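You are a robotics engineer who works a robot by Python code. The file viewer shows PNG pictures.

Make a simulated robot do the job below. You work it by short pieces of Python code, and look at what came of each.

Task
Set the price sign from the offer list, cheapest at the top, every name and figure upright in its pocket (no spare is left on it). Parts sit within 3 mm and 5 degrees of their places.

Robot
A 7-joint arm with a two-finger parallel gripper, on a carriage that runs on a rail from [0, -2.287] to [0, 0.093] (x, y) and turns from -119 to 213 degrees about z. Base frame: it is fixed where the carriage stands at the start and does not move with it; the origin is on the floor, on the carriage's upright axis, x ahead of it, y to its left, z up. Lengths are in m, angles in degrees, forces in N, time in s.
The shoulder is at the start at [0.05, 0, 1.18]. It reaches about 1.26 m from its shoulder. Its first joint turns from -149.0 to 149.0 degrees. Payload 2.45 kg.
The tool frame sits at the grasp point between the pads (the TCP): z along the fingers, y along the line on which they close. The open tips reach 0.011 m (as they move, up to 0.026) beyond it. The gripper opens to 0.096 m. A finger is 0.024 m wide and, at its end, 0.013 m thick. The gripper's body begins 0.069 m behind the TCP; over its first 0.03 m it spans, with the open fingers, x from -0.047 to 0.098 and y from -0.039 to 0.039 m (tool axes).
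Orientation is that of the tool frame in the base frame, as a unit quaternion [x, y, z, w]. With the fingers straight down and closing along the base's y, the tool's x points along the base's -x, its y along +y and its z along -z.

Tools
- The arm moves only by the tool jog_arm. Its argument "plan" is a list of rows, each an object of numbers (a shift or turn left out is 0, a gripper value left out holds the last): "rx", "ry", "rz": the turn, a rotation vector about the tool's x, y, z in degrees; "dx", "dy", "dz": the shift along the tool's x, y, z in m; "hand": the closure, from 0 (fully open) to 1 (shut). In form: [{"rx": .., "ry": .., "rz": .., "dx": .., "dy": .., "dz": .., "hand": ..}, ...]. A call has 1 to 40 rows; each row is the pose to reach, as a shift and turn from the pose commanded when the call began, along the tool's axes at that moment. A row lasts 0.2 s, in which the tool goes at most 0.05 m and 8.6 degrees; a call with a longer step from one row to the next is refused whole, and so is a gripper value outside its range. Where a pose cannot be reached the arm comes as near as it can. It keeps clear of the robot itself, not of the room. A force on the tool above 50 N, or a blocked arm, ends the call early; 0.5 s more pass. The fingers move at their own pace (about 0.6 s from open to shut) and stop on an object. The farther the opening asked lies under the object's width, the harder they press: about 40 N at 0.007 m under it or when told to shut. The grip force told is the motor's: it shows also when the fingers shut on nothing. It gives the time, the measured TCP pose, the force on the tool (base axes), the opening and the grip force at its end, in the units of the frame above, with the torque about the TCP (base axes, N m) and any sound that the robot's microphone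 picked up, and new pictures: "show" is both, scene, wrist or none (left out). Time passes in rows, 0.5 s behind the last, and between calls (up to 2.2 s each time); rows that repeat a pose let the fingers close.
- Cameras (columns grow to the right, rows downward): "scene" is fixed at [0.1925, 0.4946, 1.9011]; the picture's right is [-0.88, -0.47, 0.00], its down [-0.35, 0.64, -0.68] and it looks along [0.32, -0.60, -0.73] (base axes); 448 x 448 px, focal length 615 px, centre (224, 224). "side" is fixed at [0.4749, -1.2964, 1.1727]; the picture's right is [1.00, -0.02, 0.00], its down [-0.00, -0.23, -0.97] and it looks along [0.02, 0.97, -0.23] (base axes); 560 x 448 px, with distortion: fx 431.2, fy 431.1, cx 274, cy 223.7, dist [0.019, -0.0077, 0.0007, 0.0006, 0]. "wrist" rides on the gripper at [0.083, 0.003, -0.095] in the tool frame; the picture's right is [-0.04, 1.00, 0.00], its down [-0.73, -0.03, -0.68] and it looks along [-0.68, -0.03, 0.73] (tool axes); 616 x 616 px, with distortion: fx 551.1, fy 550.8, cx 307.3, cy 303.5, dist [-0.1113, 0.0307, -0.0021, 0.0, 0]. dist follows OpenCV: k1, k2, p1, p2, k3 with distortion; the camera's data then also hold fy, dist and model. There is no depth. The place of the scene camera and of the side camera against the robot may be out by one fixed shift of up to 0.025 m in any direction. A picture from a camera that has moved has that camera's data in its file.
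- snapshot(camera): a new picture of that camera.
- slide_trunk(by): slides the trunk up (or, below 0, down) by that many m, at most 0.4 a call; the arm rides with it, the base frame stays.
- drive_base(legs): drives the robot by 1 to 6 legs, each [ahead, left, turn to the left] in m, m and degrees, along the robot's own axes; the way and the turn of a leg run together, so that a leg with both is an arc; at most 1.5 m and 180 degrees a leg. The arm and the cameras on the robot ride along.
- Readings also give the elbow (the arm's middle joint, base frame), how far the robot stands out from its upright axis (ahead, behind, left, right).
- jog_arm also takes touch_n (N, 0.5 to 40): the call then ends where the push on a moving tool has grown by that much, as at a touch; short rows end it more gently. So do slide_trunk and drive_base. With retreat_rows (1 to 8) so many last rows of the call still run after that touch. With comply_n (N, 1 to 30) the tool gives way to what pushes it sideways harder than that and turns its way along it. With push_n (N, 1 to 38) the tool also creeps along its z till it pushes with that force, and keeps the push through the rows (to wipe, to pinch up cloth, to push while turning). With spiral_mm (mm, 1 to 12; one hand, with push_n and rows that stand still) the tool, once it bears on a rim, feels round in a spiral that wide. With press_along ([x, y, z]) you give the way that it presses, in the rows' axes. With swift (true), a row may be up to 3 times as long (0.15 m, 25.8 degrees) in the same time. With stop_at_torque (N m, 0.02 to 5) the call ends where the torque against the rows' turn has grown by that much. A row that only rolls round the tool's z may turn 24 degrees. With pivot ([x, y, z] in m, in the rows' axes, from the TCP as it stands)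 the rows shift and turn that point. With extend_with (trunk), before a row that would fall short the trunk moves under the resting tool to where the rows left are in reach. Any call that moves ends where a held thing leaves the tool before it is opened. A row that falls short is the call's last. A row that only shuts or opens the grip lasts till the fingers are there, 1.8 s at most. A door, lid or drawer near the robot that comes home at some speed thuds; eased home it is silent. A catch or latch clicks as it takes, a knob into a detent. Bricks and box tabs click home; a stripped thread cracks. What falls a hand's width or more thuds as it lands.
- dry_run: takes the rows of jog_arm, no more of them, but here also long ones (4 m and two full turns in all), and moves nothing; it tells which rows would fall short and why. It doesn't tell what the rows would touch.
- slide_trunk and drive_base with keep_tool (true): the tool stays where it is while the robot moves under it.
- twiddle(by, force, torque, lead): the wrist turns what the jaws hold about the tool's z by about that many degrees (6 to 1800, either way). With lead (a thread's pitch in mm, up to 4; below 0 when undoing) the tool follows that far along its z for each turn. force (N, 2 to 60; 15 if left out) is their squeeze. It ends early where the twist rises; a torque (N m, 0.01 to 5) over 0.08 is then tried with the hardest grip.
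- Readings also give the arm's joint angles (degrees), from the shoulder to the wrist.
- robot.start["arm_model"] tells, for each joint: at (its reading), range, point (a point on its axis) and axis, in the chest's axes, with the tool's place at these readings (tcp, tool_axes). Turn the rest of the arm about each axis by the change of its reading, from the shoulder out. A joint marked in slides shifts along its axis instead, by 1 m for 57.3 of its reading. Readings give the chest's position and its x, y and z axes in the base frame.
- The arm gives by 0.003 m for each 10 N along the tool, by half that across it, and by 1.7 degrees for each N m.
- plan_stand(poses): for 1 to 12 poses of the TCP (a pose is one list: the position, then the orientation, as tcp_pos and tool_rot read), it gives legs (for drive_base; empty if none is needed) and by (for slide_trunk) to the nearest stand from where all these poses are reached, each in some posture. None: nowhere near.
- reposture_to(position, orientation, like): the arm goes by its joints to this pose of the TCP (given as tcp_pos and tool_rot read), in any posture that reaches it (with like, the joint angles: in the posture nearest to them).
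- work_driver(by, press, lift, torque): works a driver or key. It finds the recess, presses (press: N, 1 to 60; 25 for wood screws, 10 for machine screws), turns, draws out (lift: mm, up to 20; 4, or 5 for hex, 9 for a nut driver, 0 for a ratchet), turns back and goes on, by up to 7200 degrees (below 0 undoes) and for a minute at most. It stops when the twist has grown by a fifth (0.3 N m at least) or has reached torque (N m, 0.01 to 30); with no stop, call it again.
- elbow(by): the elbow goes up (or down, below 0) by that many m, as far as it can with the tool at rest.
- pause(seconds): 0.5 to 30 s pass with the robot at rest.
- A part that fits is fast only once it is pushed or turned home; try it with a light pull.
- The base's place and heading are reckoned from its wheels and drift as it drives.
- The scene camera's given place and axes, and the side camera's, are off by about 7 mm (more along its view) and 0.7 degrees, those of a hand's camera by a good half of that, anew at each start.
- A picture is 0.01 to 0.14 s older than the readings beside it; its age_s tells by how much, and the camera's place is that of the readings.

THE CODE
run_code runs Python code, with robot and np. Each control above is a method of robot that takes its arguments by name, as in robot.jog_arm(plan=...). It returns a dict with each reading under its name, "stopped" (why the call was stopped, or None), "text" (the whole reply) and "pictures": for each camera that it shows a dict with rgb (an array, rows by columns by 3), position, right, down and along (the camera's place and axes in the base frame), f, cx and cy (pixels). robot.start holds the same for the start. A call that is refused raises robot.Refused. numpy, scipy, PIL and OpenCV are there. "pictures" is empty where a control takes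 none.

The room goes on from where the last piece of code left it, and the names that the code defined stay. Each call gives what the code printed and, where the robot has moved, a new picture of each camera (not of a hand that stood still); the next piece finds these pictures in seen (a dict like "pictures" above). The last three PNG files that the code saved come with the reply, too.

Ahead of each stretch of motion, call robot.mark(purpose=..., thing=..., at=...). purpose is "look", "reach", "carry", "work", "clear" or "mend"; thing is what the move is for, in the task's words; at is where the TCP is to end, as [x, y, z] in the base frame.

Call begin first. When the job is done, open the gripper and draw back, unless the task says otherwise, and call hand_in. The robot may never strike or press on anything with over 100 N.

Request:
begin()

```text
The code runs in /workdir/runs/start0.
time: 0.0
tcp_pos: [0.1832, -0.7243, 1.1119]
tool_rot: [0.0, 1.0, -0.001, 0.0]
wrist_force: [0.0, 0.7, 0.6]
wrist_torque: [0.03, 0.0, -0.01]
opening: 0.0959
gripper_force: 0.1
joint angles: [79.6, 101.4, 6.9, 9.8, 0.0, -101.4, -79.6]
elbow: [0.1654, -0.6285, 1.3065]
trunk travel left (down, up): [-0.685, 0.025]
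robot x, y, heading: [0.001, -0.0024, -0.0]
stands out: [0.23, 0.267, 0.303, 2.497]
chest position: [0.0004, 0.0002, 1.1807]
chest axes: [[1.0, 0.0, 0.0], [0.0, 1.0, 0.0], [0.0, 0.0, 1.0]]
at 0 s; pictures: scene, wrist, side
```

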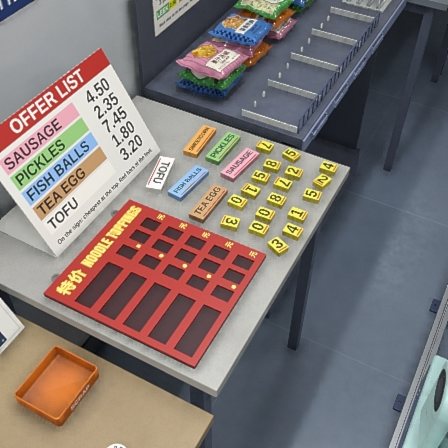

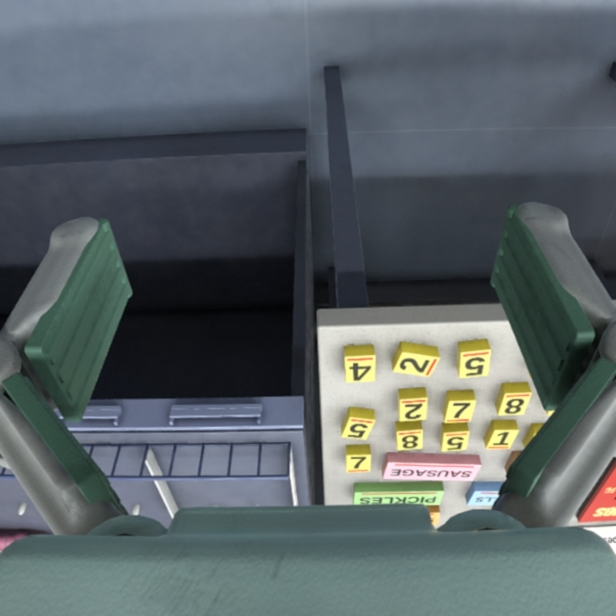

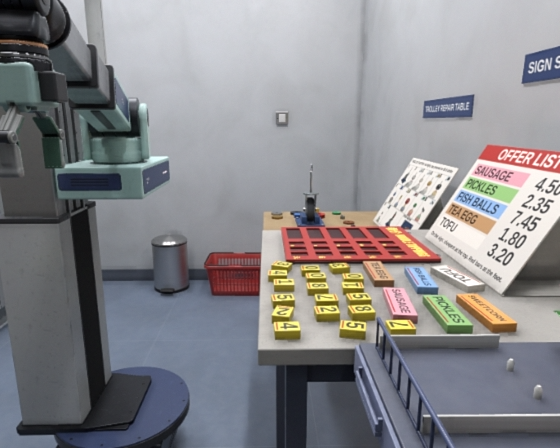

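```python
import os, cv2, json
from PIL import Image
print(os.getcwd(), os.listdir('.'))
s=robot.start
for k,v in s.items():
    if k not in('pictures',): print(k, v if k!='text' else '')
for k,p in s['pictures'].items():
    print(k,{a:(b if a!='rgb' else b.shape) for a,b in p.items()})
def up(rgb,box,sc,name):
    im=Image.fromarray(rgb).crop(box); im=im.resize((int(im.width*sc),int(im.height*sc)),Image.LANCZOS); im.save(name)
P=s['pictures']
up(P['scene']['rgb'],(130,110,350,270),5,'a.png')
up(P['scene']['rgb'],(0,40,280,380),3.5,'b.png')
up(P['side']['rgb'],(250,130,560,360),4,'c.png')
```

```text
/workdir/runs/start0 ['now.json', '.link', '.new', '.mark', '.shown', 'printed.txt', 'pics']
stopped None
text 
time 0.0
tcp_pos [0.1832, -0.7243, 1.1119]
tool_rot [0.0, 1.0, -0.001, 0.0]
wrist_force [0.0, 0.7, 0.6]
wrist_torque [0.03, 0.0, -0.01]
opening 0.0959
gripper_force 0.1
joint angles [79.6, 101.4, 6.9, 9.8, 0.0, -101.4, -79.6]
elbow [0.1654, -0.6285, 1.3065]
trunk travel left (down, up) [-0.685, 0.025]
robot x, y, heading [0.001, -0.0024, -0.0]
stands out [0.23, 0.267, 0.303, 2.497]
chest position [0.0004, 0.0002, 1.1807]
chest axes [[1.0, 0.0, 0.0], [0.0, 1.0, 0.0], [0.0, 0.0, 1.0]]
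arm_model {'at': [79.6, 101.42, 6.85, 9.8, 0.0, -101.42, -79.6], 'range': [[-147.0, 147.0], [38.0, 138.0], [0.0, 17.0], [0.0, 17.0], [-164.0, 164.0], [-115.0, 115.0], [-172.0, 172.0]], 'point': [[0.05, 0.0, -0.13], [0.05, 0.0, 0.0], [0.1313, -0.4431, 0.091], [0.1651, -0.6273, 0.1288], [0.1651, -0.6273, 0.1288], [0.1828, -0.7237, 0.1486], [0.1828, -0.7237, 0.0836]], 'axis': [[0.0, 0.0, -1.0], [-0.9836, -0.1804, 0.0], [0.1769, -0.9641, 0.198], [0.1769, -0.9641, 0.198], [0.1769, -0.9641, 0.198], [-0.9836, -0.1804, 0.0001], [-0.0001, 0.0, -1.0]], 'slides': [False, False, True, True, False, False, False], 'tcp': [0.1828, -0.7237, -0.068], 'tool_axes': [[-1.0, 0.0, 0.0001], [0.0, 1.0, 0.0], [-0.0001, 0.0, -1.0]]}
scene {'position': array([0.1925, 0.4946, 1.9011]), 'right': array([-0.8805, -0.4741,  0.    ]), 'down': array([-0.3471,  0.6447, -0.6811]), 'along': array([ 0.3229, -0.5997, -0.7322]), 'f': 615.4, 'cx': 224.0, 'cy': 224.0, 'age_s': 0.039, 'rgb': (448, 448, 3)}
wrist {'position': array([ 0.0999, -0.7207,  1.2074]), 'right': array([ 0.0419,  0.9991, -0.0016]), 'down': array([ 0.7335, -0.0297,  0.6789]), 'along': array([ 0.6783, -0.0296, -0.7342]), 'f': 551.1, 'cx': 307.3, 'cy': 303.5, 'fy': 550.8, 'dist': array([-0.1113,  0.0307, -0.0021,  0.    ,  0.    ]), 'model': 'radial', 'age_s': 0.048, 'rgb': (616, 616, 3)}
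side {'position': array([ 0.4749, -1.2964,  1.1727]), 'right': array([ 0.9998, -0.0197,  0.    ]), 'down': array([-0.0045, -0.2285, -0.9735]), 'along': array([ 0.0191,  0.9733, -0.2286]), 'f': 431.2, 'cx': 274.0, 'cy': 223.7, 'fy': 431.1, 'dist': array([ 0.019 , -0.0077,  0.0007,  0.0006,  0.    ]), 'model': 'radial', 'age_s': 0.03, 'rgb': (448, 560, 3)}
at 0 s; pictures: a.png, b.png, c.png
```

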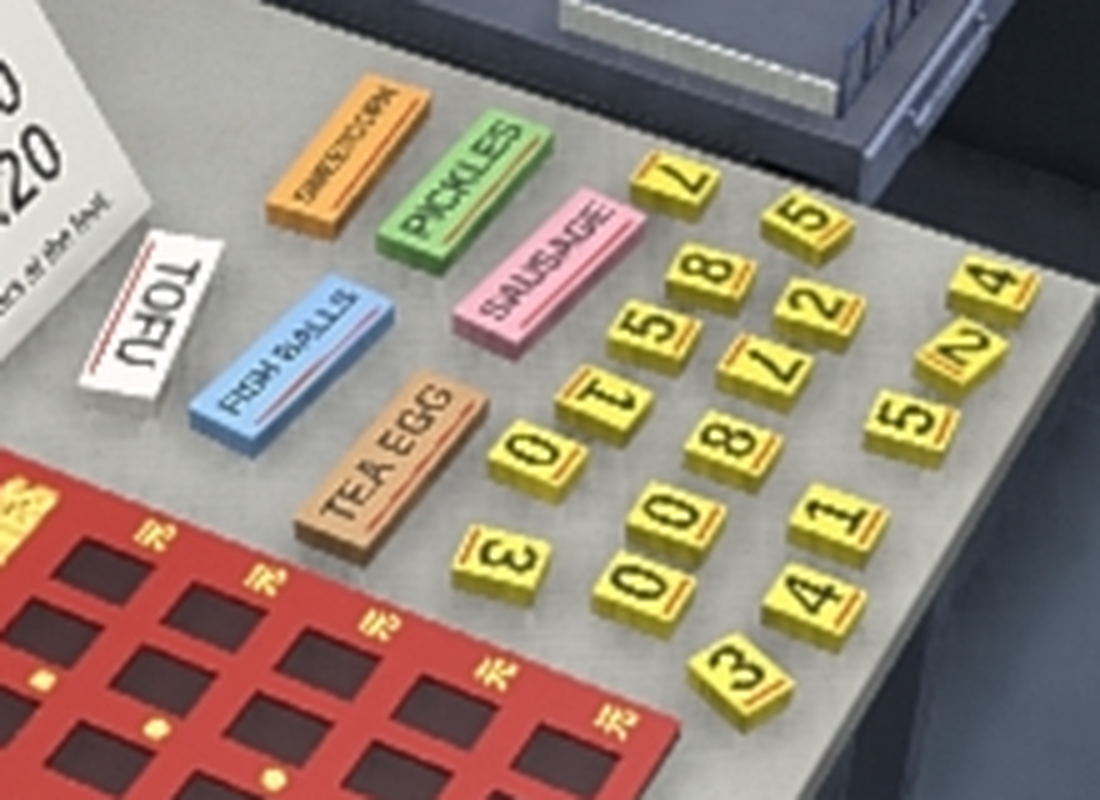

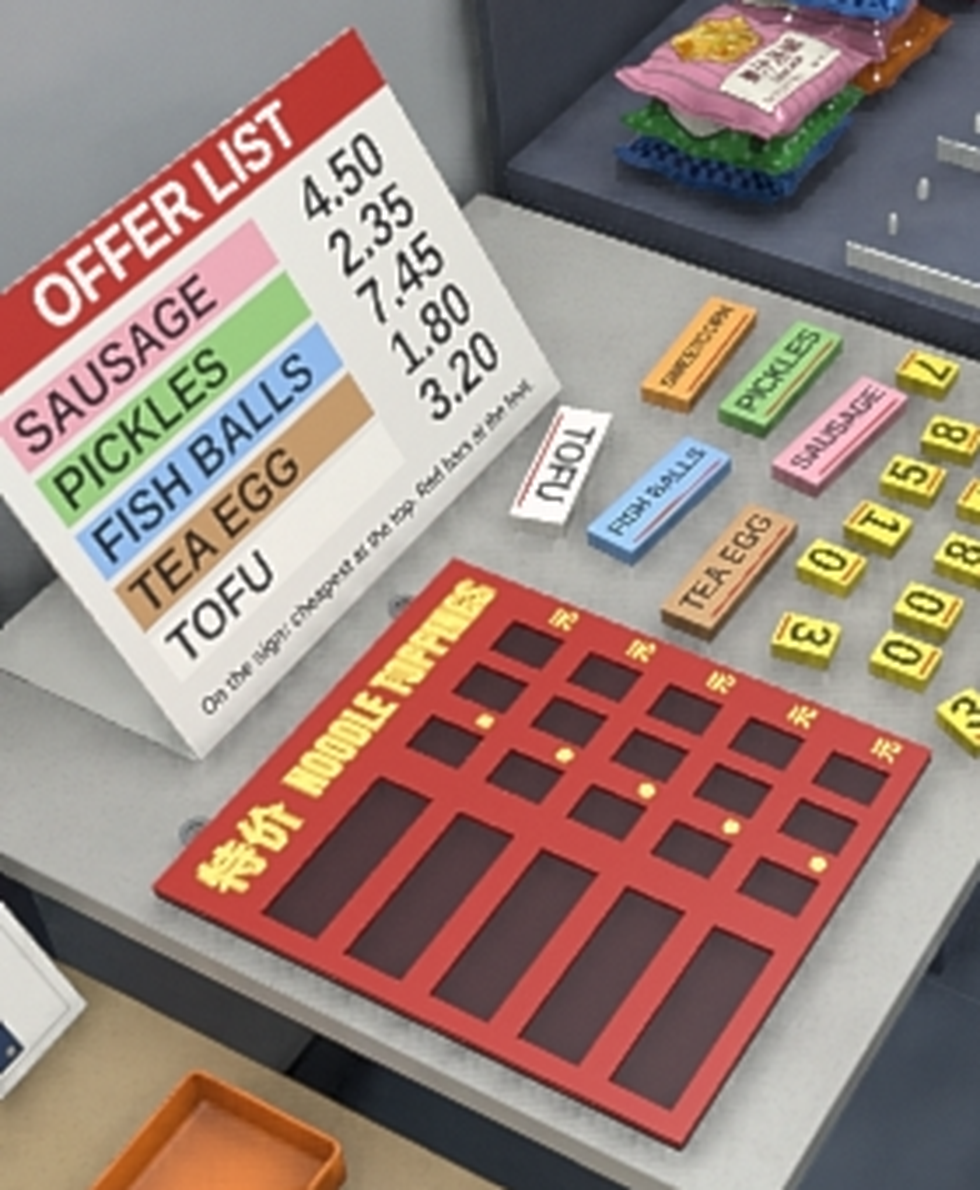

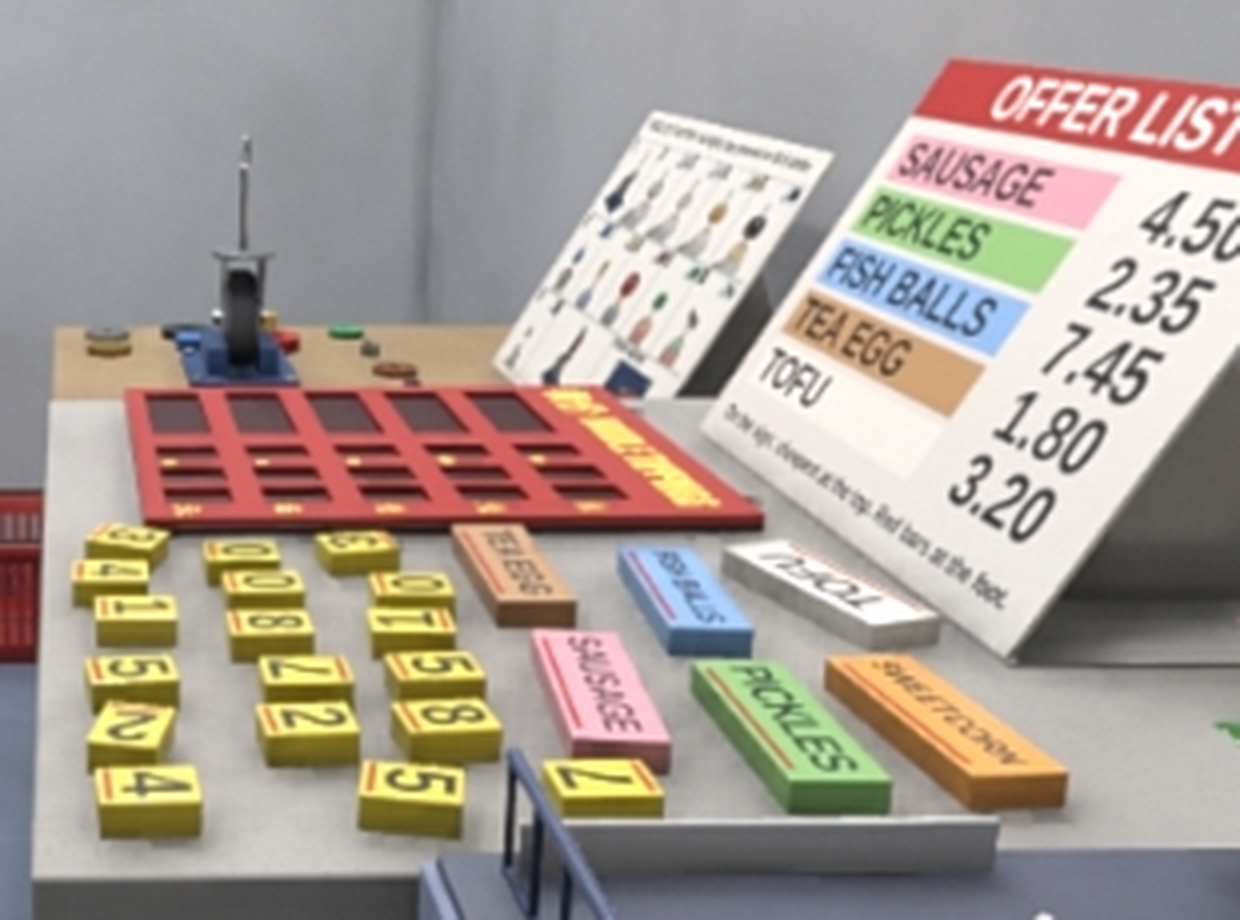

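```python
from scipy.spatial.transform import Rotation as Rot
from scipy.optimize import least_squares
def camR(c): 
    R=np.array([c['right'],c['down'],c['along']],float)
    U,S,Vt=np.linalg.svd(R); return U@Vt
def camK(c): return np.array([[c['f'],0,c['cx']],[0,c.get('fy',c['f']),c['cy']],[0,0,1.]])
def camD(c): return np.array(c.get('dist',np.zeros(5)),float)
def proj(c,X):
    X=np.atleast_2d(np.array(X,float)); Y=(X-c['position'])@camR(c).T
    x=Y[:,0]/Y[:,2]; y=Y[:,1]/Y[:,2]; k1,k2,p1,p2,k3=camD(c); r2=x*x+y*y
    f=1+k1*r2+k2*r2*r2+k3*r2**3
    xd=x*f+2*p1*x*y+p2*(r2+2*x*x); yd=y*f+p1*(r2+2*y*y)+2*p2*x*y
    K=camK(c); return np.stack([K[0,0]*xd+K[0,2],K[1,1]*yd+K[1,2]],1)
def ray(c,uv):
    uv=np.atleast_2d(np.array(uv,float))
    n=cv2.undistortPointsIter(uv.reshape(-1,1,2),camK(c),camD(c),None,None,(cv2.TERM_CRITERIA_COUNT|cv2.TERM_CRITERIA_EPS,50,1e-9)).reshape(-1,2) if hasattr(cv2,'undistortPointsIter') else cv2.undistortPoints(uv.reshape(-1,1,2),camK(c),camD(c)).reshape(-1,2)
    d=np.c_[n,np.ones(len(n))]@camR(c); return d/np.linalg.norm(d,axis=1,keepdims=True)
def onz(c,uv,z):
    d=ray(c,uv); t=(z-c['position'][2])/d[:,2]; return c['position']+d*t[:,None]
def tri(obs):
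    A=np.zeros((3,3));b=np.zeros(3)
    for c,uv in obs:
        d=ray(c,uv)[0]; M=np.eye(3)-np.outer(d,d); A+=M; b+=M@c['position']
    X=np.linalg.solve(A,b); return X,[np.round(proj(c,X)[0]-uv,1) for c,uv in obs]
def avg(cam,n=6):
    ps=[robot.snapshot(camera=cam)['pictures'][cam] for i in range(n)]
    p=dict(ps[-1]); p['rgb']=np.mean([q['rgb'].astype(float) for q in ps],0).round().astype(np.uint8); return p
SC0=avg('scene');SD0=avg('side');W0=avg('wrist')
print(robot.snapshot(camera='wrist')['text'])
up(W0['rgb'],(300,280,616,550),4,'a.png')
up(SC0['rgb'],(130,110,360,270),5,'b.png')
# table corner, tile '4' centre, etc.
print(tri([(SC0,(350,167)),(SD0,(258,349.5)),(W0,(317,310))]))
print(tri([(SC0,(130+993/5,110+280/5)),(SD0,(250+147/4,130+783/4)),(W0,(360,368))]))
print(tri([(SC0,(130+550/5,110+265/5)),(SD0,(250+600/4,130+685/4)),(W0,(432,471))]))
print(tri([(SC0,(930/3.5,40+752/3.5)),(SD0,(250+145/4,130+518/4))]))
print(tri([(SC0,(455/3.5,40+560/3.5)),(SD0,(250+762/4,130+512/4))]))
print(tri([(SC0,(683/3.5,40+1140/3.5)),(SD0,(250+125/4,130+389/4))]))
print(tri([(SC0,(155/3.5,40+887/3.5)),(SD0,(250+605/4,130+386/4))]))
print(tri([(SC0,(562/3.5,40+395/3.5)),(SD0,(250+1008/4,130+660/4))]))
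print(tri([(SC0,(197/3.5,40+757/3.5)),(SD0,(250+701/4,130+432/4))]))
print(cv2.__version__)
```

```text
taken
(array([ 0.46401536, -0.71805798,  0.83512772]), [array([ 3.5, -0.9]), array([1. , 6.9]), array([9.9, 8.6])])
(array([ 0.51207794, -0.67739007,  0.85608954]), [array([ 2.8, -2.6]), array([3.2, 4.4]), array([ 9.9, -0.5])])
(array([ 0.71910595, -0.58119173,  0.85360318]), [array([ 2. , -2.4]), array([2.6, 4.1]), array([8.2, 0.3])])
(array([ 0.52512673, -0.32170327,  0.85714267]), [array([0.8, 0.5]), array([ 0.9, -0.3])])
(array([ 0.88919421, -0.32223114,  0.85815792]), [array([-0.1, -0.2]), array([-0.2,  0.1])])
(array([ 0.52400617, -0.00798011,  0.85925609]), [array([0.7, 0.4]), array([ 0.5, -0.1])])
(array([ 0.89186221, -0.00693394,  0.85823504]), [array([-0.6, -0.6]), array([-0.5,  0.3])])
(array([ 0.92952022, -0.51868532,  0.8446019 ]), [array([-0.6, -0.9]), array([-1.3,  0.8])])
(array([ 0.93576381, -0.10239329,  0.8493708 ]), [array([0.6, 0.8]), array([ 0.7, -0.4])])
4.12.0
at 0 s; pictures: a.png, b.png
```

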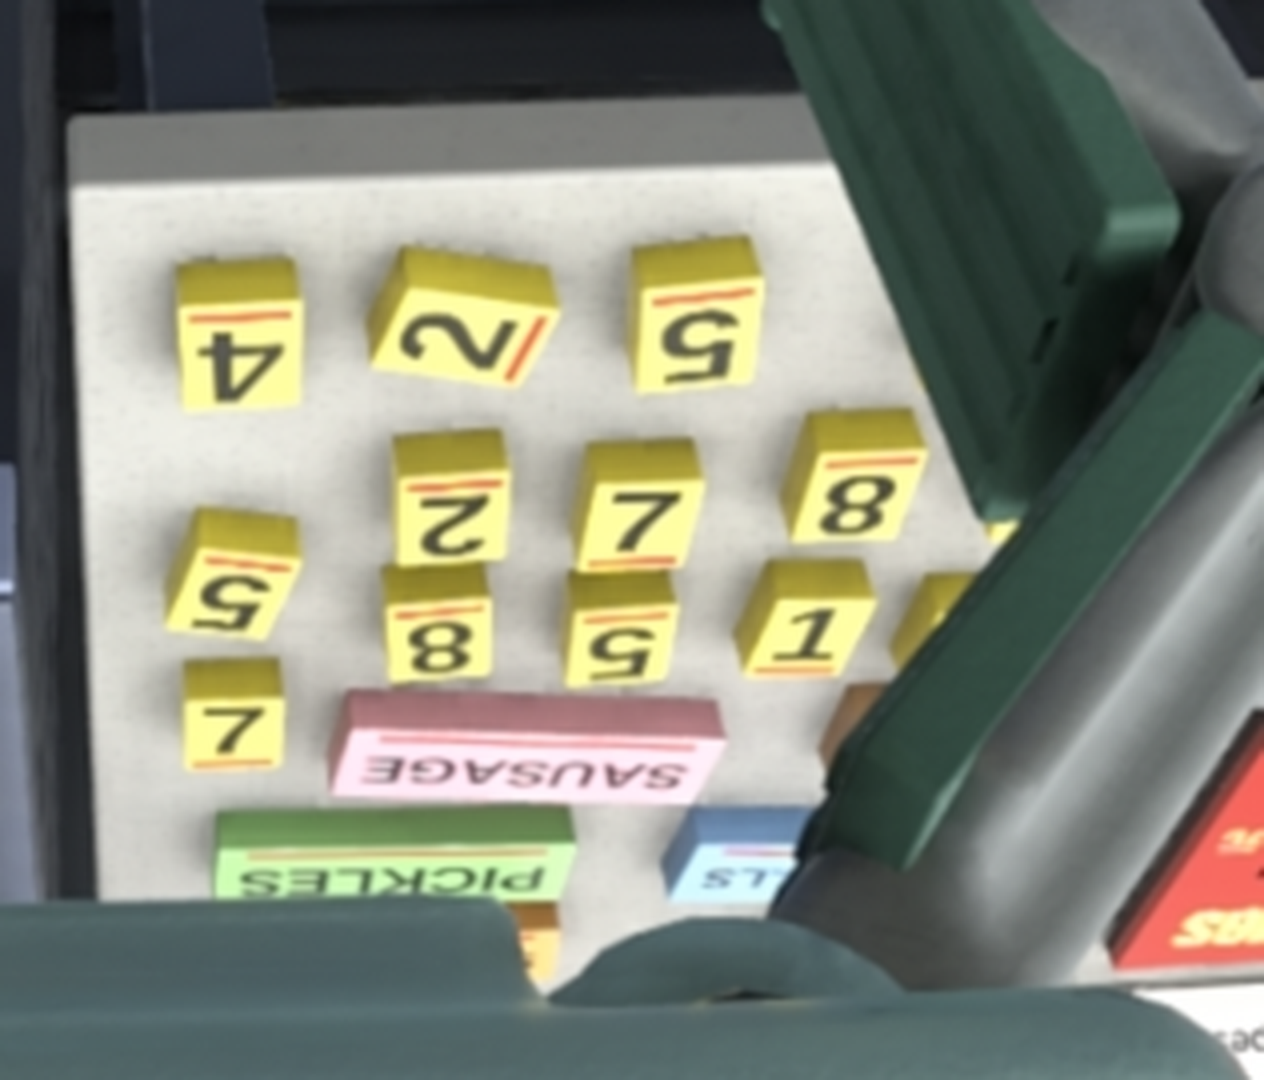

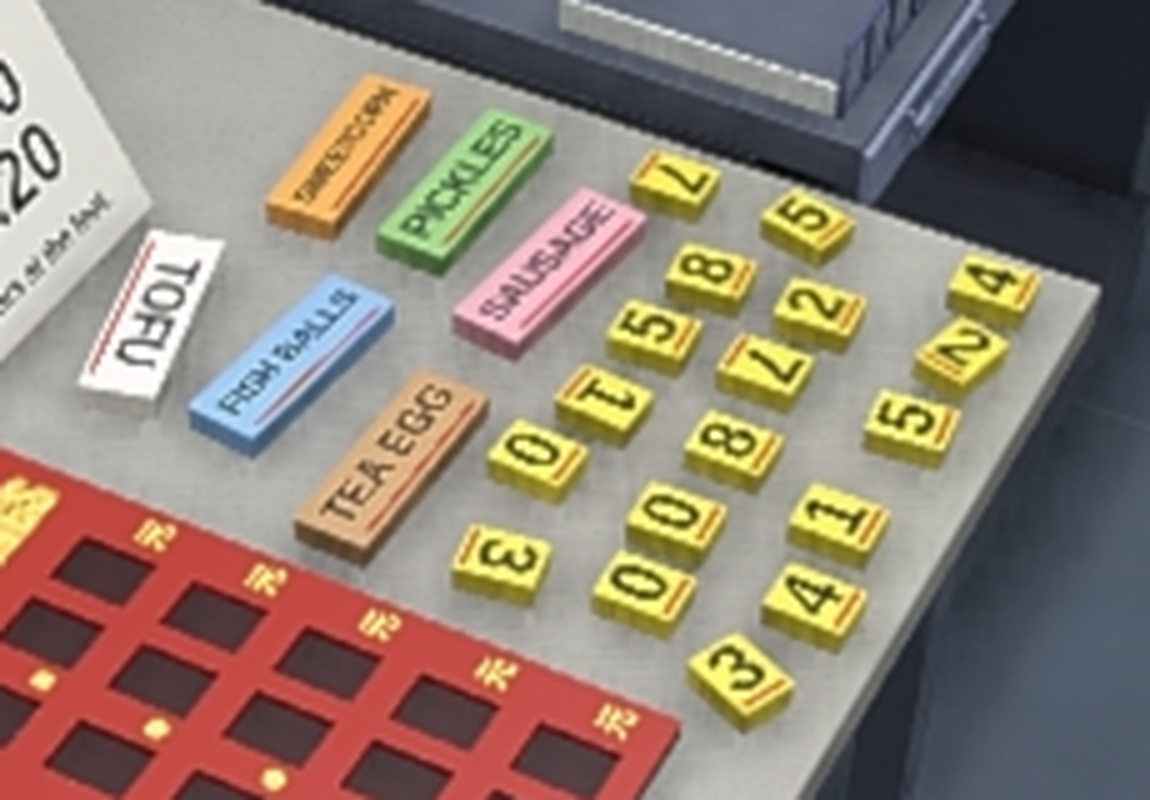

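```python
def ortho(c,z,xr,yr,res=0.0005,interp=cv2.INTER_CUBIC):
    # image: up = +x, right = -y
    xs=np.arange(xr[1],xr[0],-res); ys=np.arange(yr[1],yr[0],-res)
    X,Y=np.meshgrid(xs,ys,indexing='ij'); Pn=np.stack([X.ravel(),Y.ravel(),np.full(X.size,z)],1)
    uv=proj(c,Pn); Yc=(Pn-c['position'])@camR(c).T
    bad=(Yc[:,2]<0.01)|(np.hypot(Yc[:,0],Yc[:,1])/np.maximum(Yc[:,2],1e-6)>1.1); uv[bad]=-100
    uv=uv.reshape(len(xs),len(ys),2).astype(np.float32)
    return cv2.remap(c['rgb'],uv[...,0],uv[...,1],interp)
def grid(im,xr,yr,res,step=0.05):
    im=im.copy()
    for x in np.arange(np.ceil(xr[0]/step)*step,xr[1],step):
        r=int(round((xr[1]-x)/res)); cv2.line(im,(0,r),(im.shape[1],r),(0,255,255),1); cv2.putText(im,'%.2f'%x,(2,r-2),0,0.45,(0,0,255),1)
    for y in np.arange(np.ceil(yr[0]/step)*step,yr[1],step):
        r=int(round((yr[1]-y)/res)); cv2.line(im,(r,0),(r,im.shape[0]),(0,255,255),1); cv2.putText(im,'%.2f'%y,(r+2,12),0,0.45,(0,0,255),1)
    return im
xr=(0.44,1.0);yr=(-0.76,0.06)
Image.fromarray(grid(ortho(SC0,0.865,xr,yr,0.0006),xr,yr,0.0006)).save('a.png')
Image.fromarray(grid(ortho(SD0,0.865,xr,yr,0.0006),xr,yr,0.0006)).save('b.png')
Image.fromarray(grid(ortho(W0,0.865,xr,yr,0.0006),xr,yr,0.0006)).save('c.png')
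print(tri([(SC0,(130+993/5,110+280/5)),(SD0,(250+147/4,130+783/4))]))
print(tri([(SC0,(130+550/5,110+265/5)),(SD0,(250+600/4,130+685/4))]))
print(tri([(SC0,(350,167)),(SD0,(258,349.5))]))
```

```text
(array([ 0.51090047, -0.66276335,  0.85722814]), [array([1.2, 0.6]), array([ 2. , -0.5])])
(array([ 0.71827362, -0.56821603,  0.85591662]), [array([0., 0.]), array([ 0., -0.])])
(array([ 0.46597424, -0.70506559,  0.83978004]), [array([1.3, 0.5]), array([ 2.4, -0.5])])
at 0 s; pictures: a.png, b.png, c.png
```

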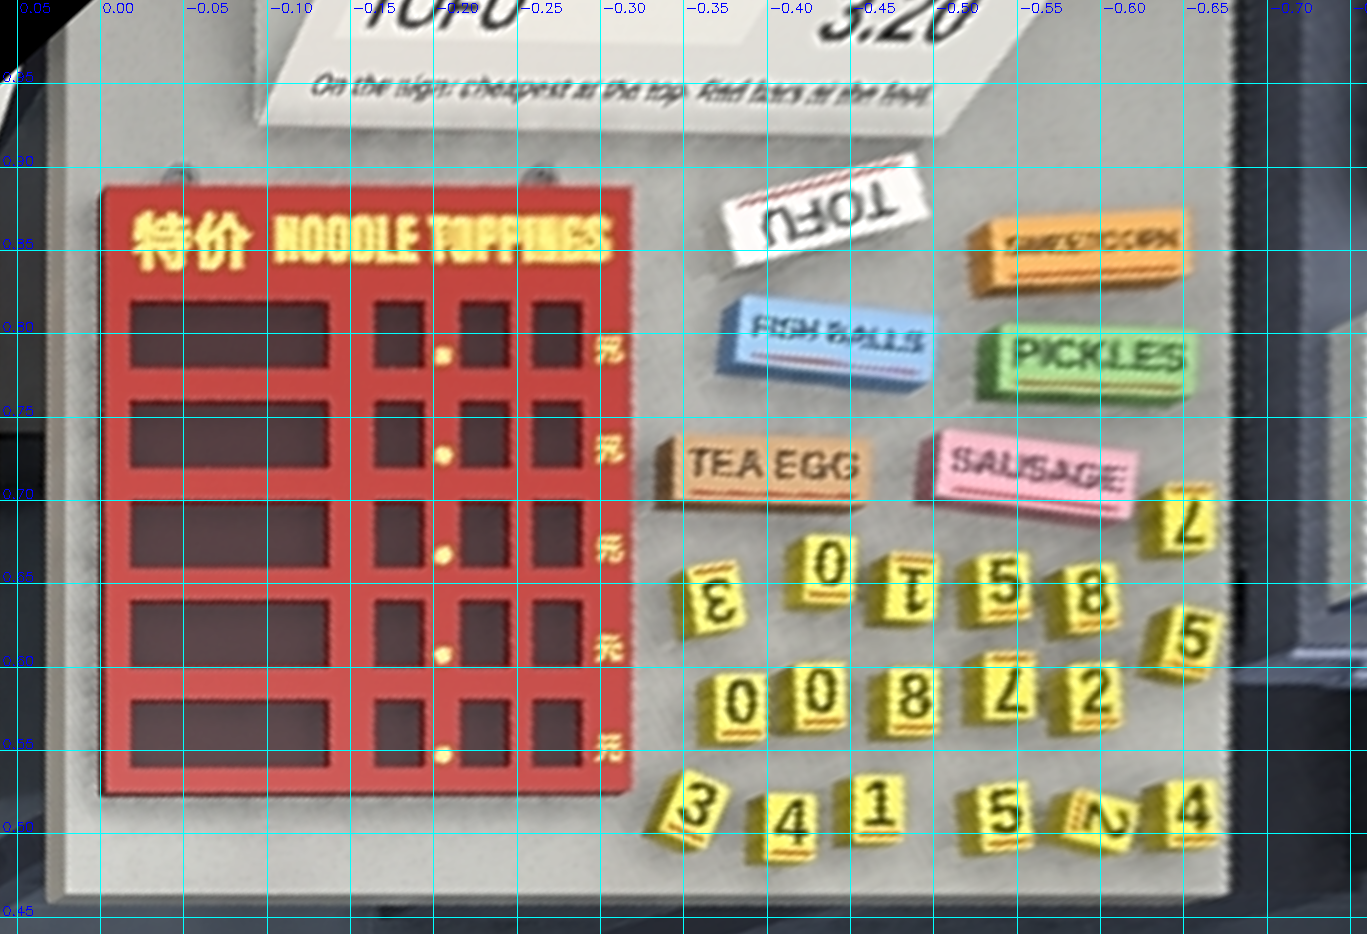

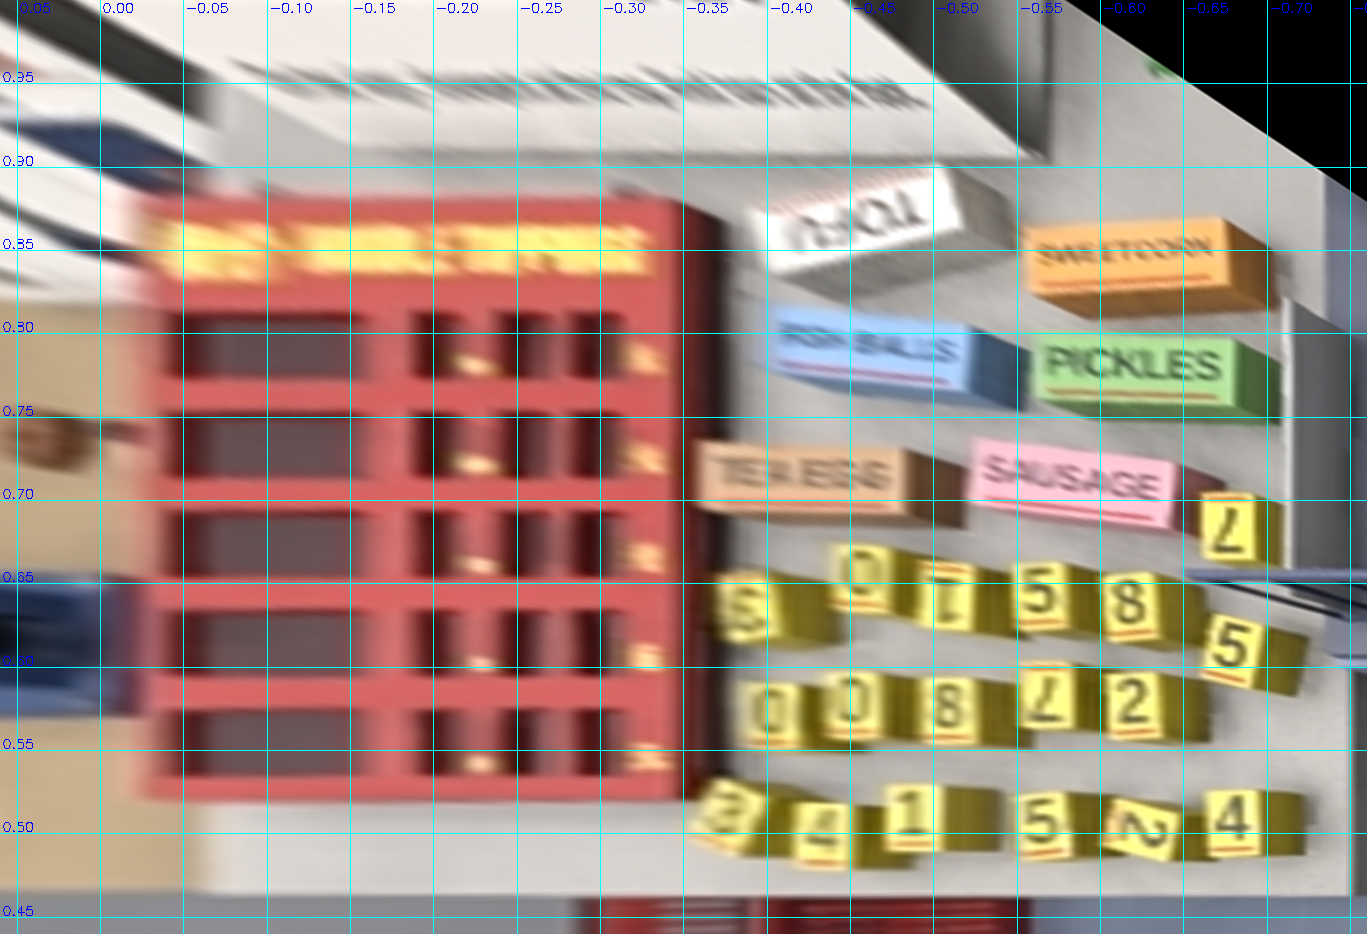

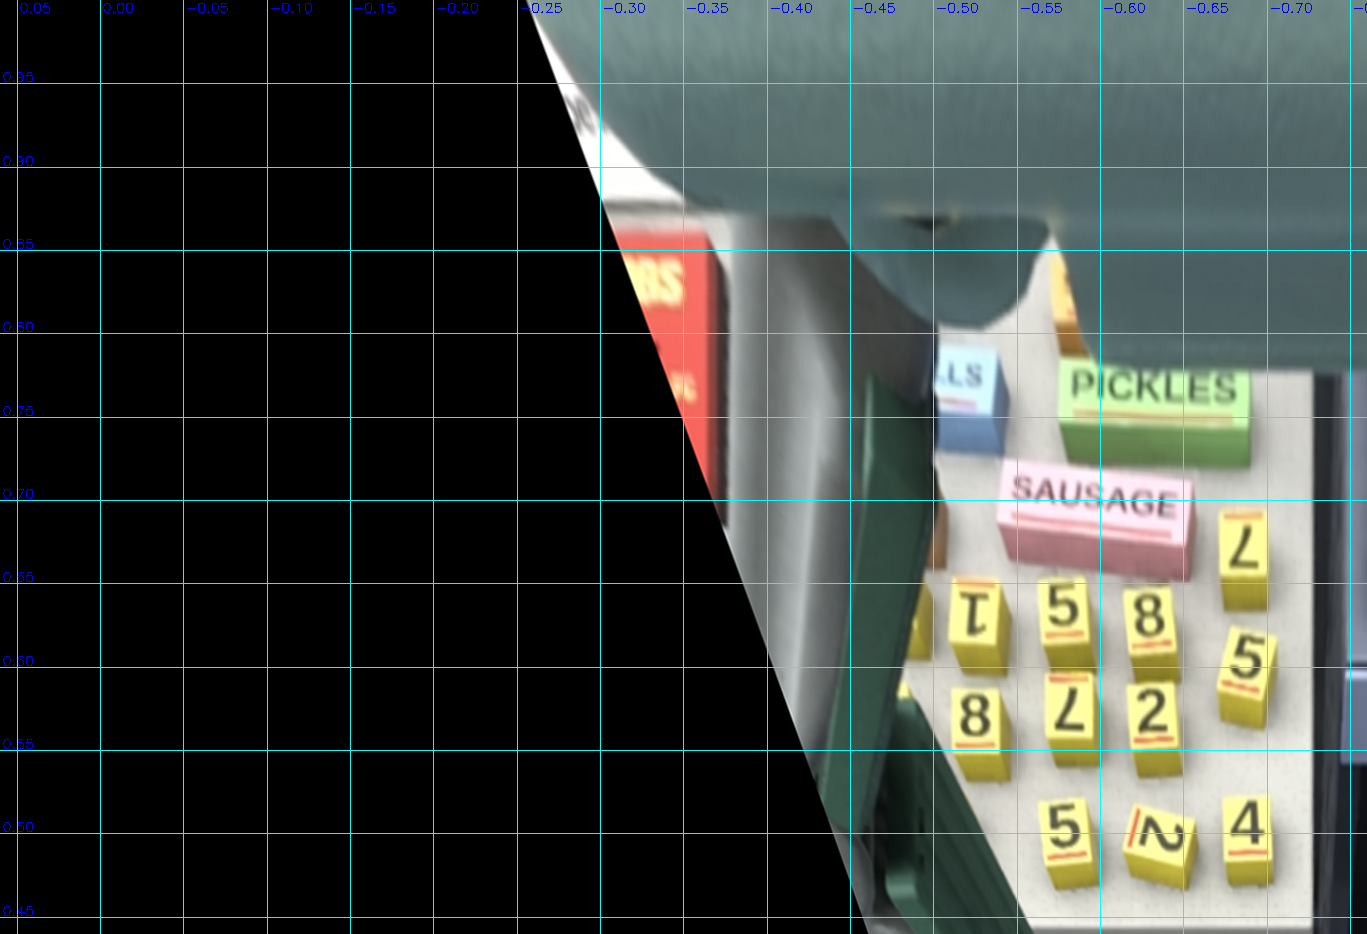

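```python
print('divider front top',tri([(SC0,(130+837/5,110+85/5)),(SD0,(250+522/4,130+824/4))]))
print('divider rear top',tri([(SC0,(243,108)),(SD0,(250+997/4,130+820/4))]))
print('list top left',tri([(SC0,(351/3.5,40+28/3.5)),(SC0,(351/3.5,40+28/3.5)),(SD0,(600,160))])[0])
R0=Rot.from_quat([0,1,0,0]).as_matrix()
def Rpsi(psi): return Rot.from_euler('z',psi,degrees=True).as_matrix()@R0
def psi_of(R): 
    M=R@R0.T; return np.degrees(np.arctan2(M[1,0]-M[0,1],M[0,0]+M[1,1]))
CMD={'p':np.array(robot.start['tcp_pos']),'psi':0.0}
def rows_from(poses):
    R=Rpsi(CMD['psi']); out=[]
    for p,psi,h in poses:
        d=R.T@(np.array(p)-CMD['p']); r={'dx':float(d[0]),'dy':float(d[1]),'dz':float(d[2]),'rz':float(-(psi-CMD['psi']))}
        if h is not None: r['hand']=float(h)
        out.append(r)
    return out
for tgt in [((0.72,-0.43,0.87),90),((0.79,-0.63,0.87),90),((0.51,-0.69,0.87),92),((0.56,-0.10,0.87),90),((0.56,-0.10,0.95),90),((0.88,-0.46,0.87),-75)]:
    print(tgt,robot.dry_run(plan=rows_from([(tgt[0],tgt[1],None)]))['text'])
up(SD0['rgb'],(0,0,200,260),4,'a.png')
up(SD0['rgb'],(330,290,560,448),5,'b.png')
```

```text
divider front top (array([ 0.63666802, -0.74302067,  0.8801837 ]), [array([0.3, 0.3]), array([ 0.7, -0.3])])
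divider rear top (array([ 0.80141009, -0.74661997,  0.88233366]), [array([0.1, 0.1]), array([ 0.2, -0.1])])
list top left [ 1.0762702  -0.52153255  1.10730721]
((0.72, -0.43, 0.87), 90) every row is in reach
((0.79, -0.63, 0.87), 90) every row is in reach
((0.51, -0.69, 0.87), 92) every row is in reach
((0.56, -0.1, 0.87), 90) every row is in reach
((0.56, -0.1, 0.95), 90) every row is in reach
((0.88, -0.46, 0.87), -75) every row is in reach
at 0 s; pictures: scene, wrist, side, a.png, b.png
```

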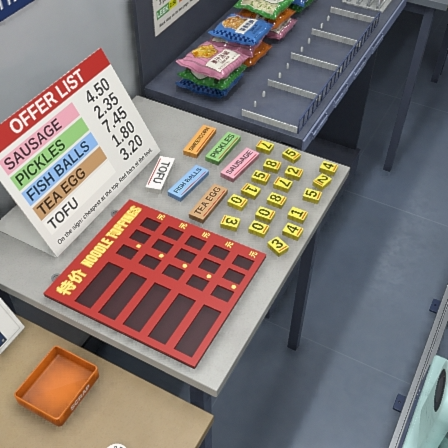

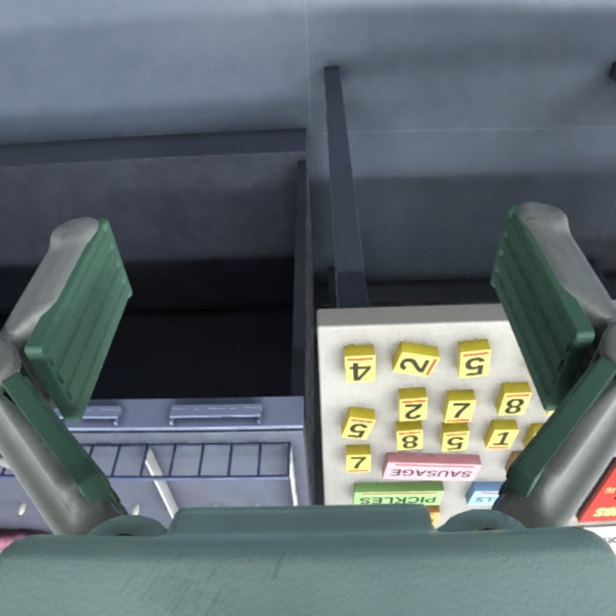

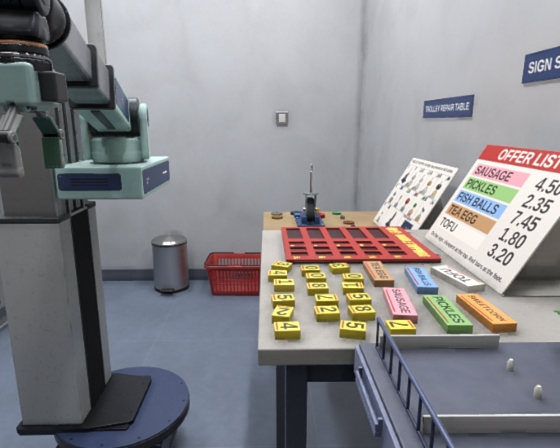

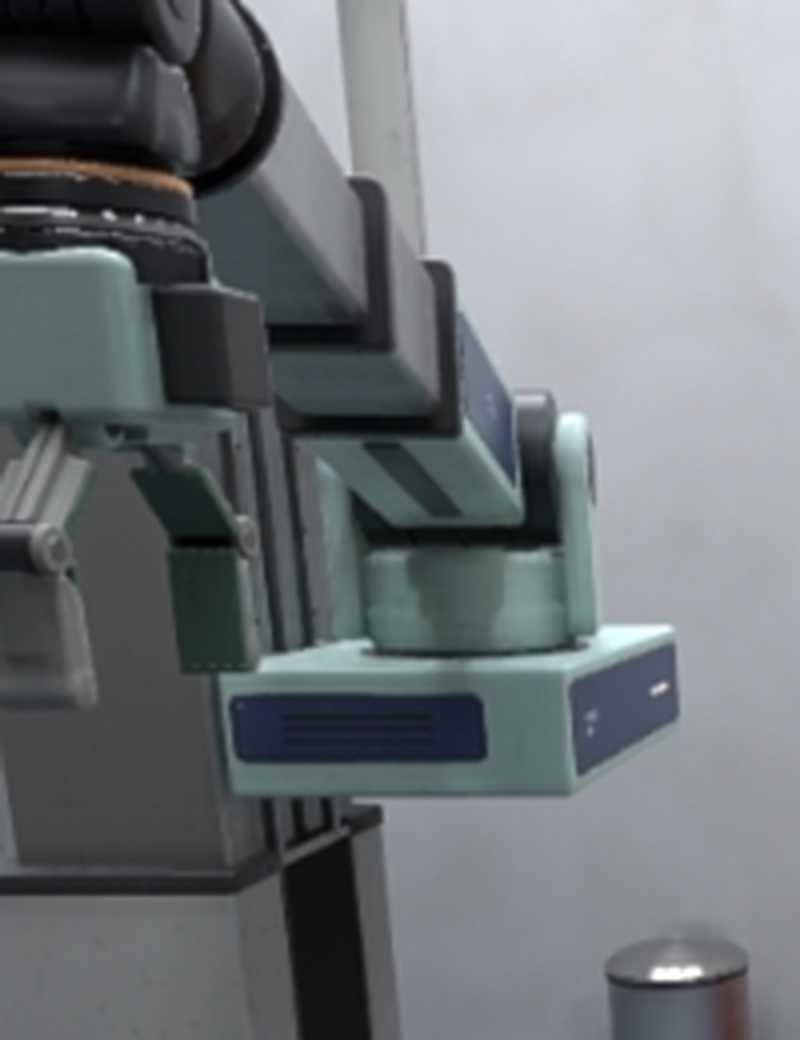

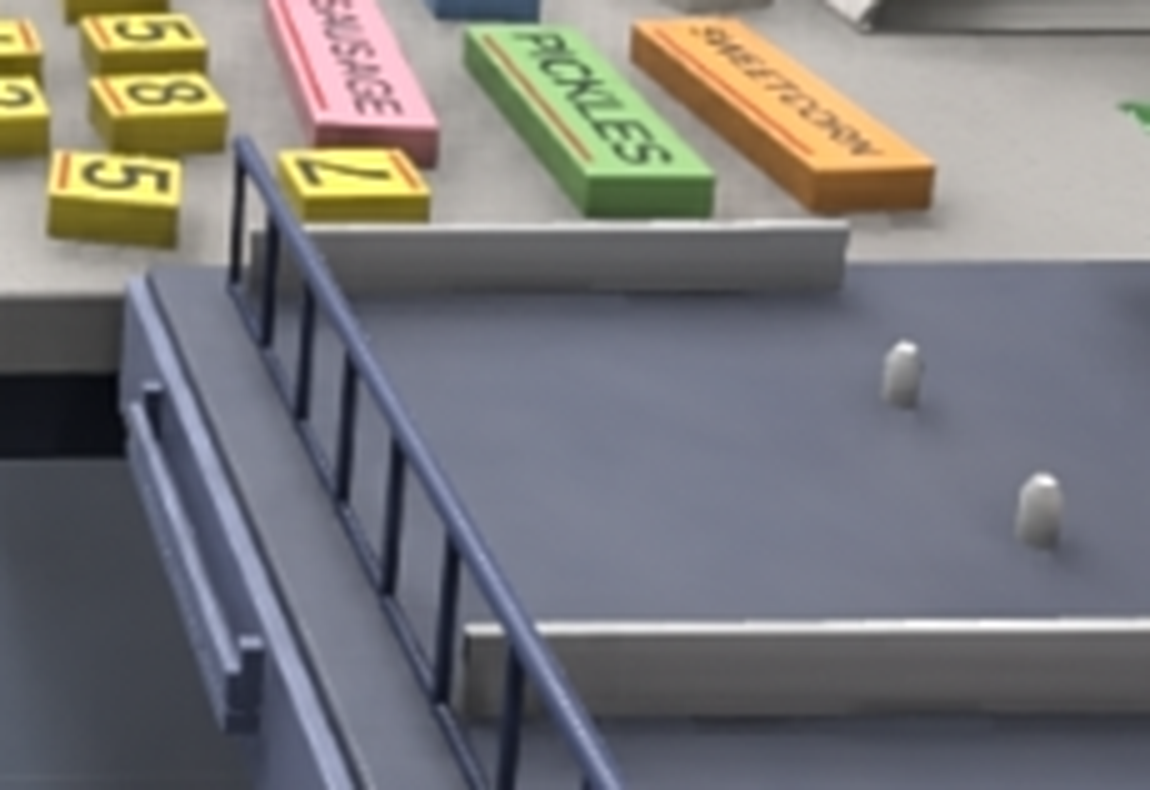

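```python
LOG=[]; VIEWS=[]
def rec(r,tag,keep=True):
    v=None
    if 'wrist' in r['pictures']:
        v=dict(r['pictures']['wrist']); v['tcp']=np.array(r['tcp_pos']); v['R']=Rot.from_quat(r['tool_rot']).as_matrix()
        v['cmd']=CMD['p'].copy(); v['cpsi']=CMD['psi']; v['open']=r['opening']; v['tag']=tag
        if keep: VIEWS.append(v)
    R=Rot.from_quat(r['tool_rot']).as_matrix()
    e=Rot.from_matrix(R@Rpsi(CMD['psi']).T).as_rotvec(degrees=True)
    LOG.append((tag,CMD['p'].copy(),CMD['psi'],{k:x for k,x in r.items() if k!='pictures'}))
    print(tag,'t',r['time'],'tcp',r['tcp_pos'],'err mm',np.round((np.array(r['tcp_pos'])-CMD['p'])*1e3,1),'rot',np.round(e,2),'F',r['wrist_force'],'open',r['opening'],'g',r['gripper_force'],'stop',r['stopped'],{k:x for k,x in r.items() if 'sound' in k or 'heard' in k})
    return v
def run(poses,tag,show='wrist',**kw):
    r=robot.jog_arm(plan=rows_from(poses),show=show,**kw)
    if r['stopped'] is None: CMD['p']=np.array(poses[-1][0],float); CMD['psi']=poses[-1][1]
    else: CMD['p']=np.array(r['tcp_pos']); CMD['psi']=psi_of(Rot.from_quat(r['tool_rot']).as_matrix()); print(r['text'])
    return r,rec(r,tag)
def line(p,psi,hand=None,vmax=0.04,wmax=8.0,nmin=2):
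    p=np.array(p,float); L=np.linalg.norm(p-CMD['p']); A=abs(psi-CMD['psi'])
    n=nmin
    while True:
        w=np.minimum(1,np.minimum(np.arange(n)+0.7,n-np.arange(n)-0.3)/2.0); s=np.cumsum(w)/w.sum(); m=(w/w.sum()).max()
        if m*L<=vmax and m*A<=wmax: break
        n+=1
    return [(CMD['p']+(p-CMD['p'])*t,CMD['psi']+(psi-CMD['psi'])*t,hand) for t in s]
v0=rec(robot.start,'start')
robot.mark(purpose='reach',thing='TEA EGG name tile',at=[0.72,-0.43,0.875])
r,v1=run(line((0.44,-0.66,1.05),45),'way1',show='both')
Image.fromarray(v1['rgb']).save('a.png')
S1=r['pictures']['scene']; D1=robot.snapshot(camera='side')['pictures']['side']
r,v2=run(line((0.63,-0.55,0.99),78),'way2',show='both')
S2=r['pictures']['scene']; D2=robot.snapshot(camera='side')['pictures']['side']
print(r['text'])
for v in VIEWS:
    print(v['R'].T@(v['position']-v['tcp']), np.round(camR(v)@v['R'],4).tolist())
```

```text
start t 0.0 tcp [0.1832, -0.7243, 1.1119] err mm [0. 0. 0.] rot [-0.11  0.    0.  ] F [0.0, 0.7, 0.6] open 0.0959 g 0.1 stop None {}
way1 t 2.5 tcp [0.4405, -0.6581, 1.049] err mm [ 0.5  1.9 -1. ] rot [ 0.12  0.3  -0.08] F [-0.4, -0.2, -0.2] open 0.0959 g 0.1 stop None {}
way2 t 4.6 tcp [0.6286, -0.5473, 0.9896] err mm [-1.4  2.7 -0.4] rot [-0.09 -0.07  0.07] F [-0.8, 0.0, -0.3] open 0.0959 g 0.0 stop None {}
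time: 4.6
tcp_pos: [0.6286, -0.5473, 0.9896]
tool_rot: [-0.63, 0.777, -0.001, 0.0]
wrist_force: [-0.8, 0.0, -0.3]
wrist_torque: [-0.02, -0.03, 0.0]
opening: 0.0959
gripper_force: 0.0
joint angles: [43.4, 91.9, 8.3, 10.9, 0.0, -91.8, -121.4]
elbow: [0.5584, -0.4792, 1.2062]
joints allow a turn about the tool's z of: [290.0, -50.0]
trunk travel left (down, up): [-0.685, 0.025]
robot x, y, heading: [0.001, -0.0024, -0.0]
stands out: [0.698, 0.267, 0.303, 2.497]
chest position: [0.0004, 0.0002, 1.1807]
chest axes: [[1.0, 0.0, 0.0], [0.0, 1.0, 0.0], [0.0, 0.0, 1.0]]
[ 0.0833      0.00340899 -0.09550701] [[-0.0419, 0.9991, -0.0004], [-0.7336, -0.031, -0.6789], [-0.6783, -0.0281, 0.7342]]
[ 0.08294171  0.00321379 -0.09510486] [[-0.0412, 0.9992, -0.0005], [-0.7339, -0.0306, -0.6785], [-0.678, -0.0276, 0.7346]]
[ 0.08242695  0.00433343 -0.09730313] [[-0.041, 0.9992, -0.0006], [-0.7336, -0.0306, -0.6789], [-0.6783, -0.0274, 0.7343]]
at 5 s; pictures: scene, wrist, side, a.png
```

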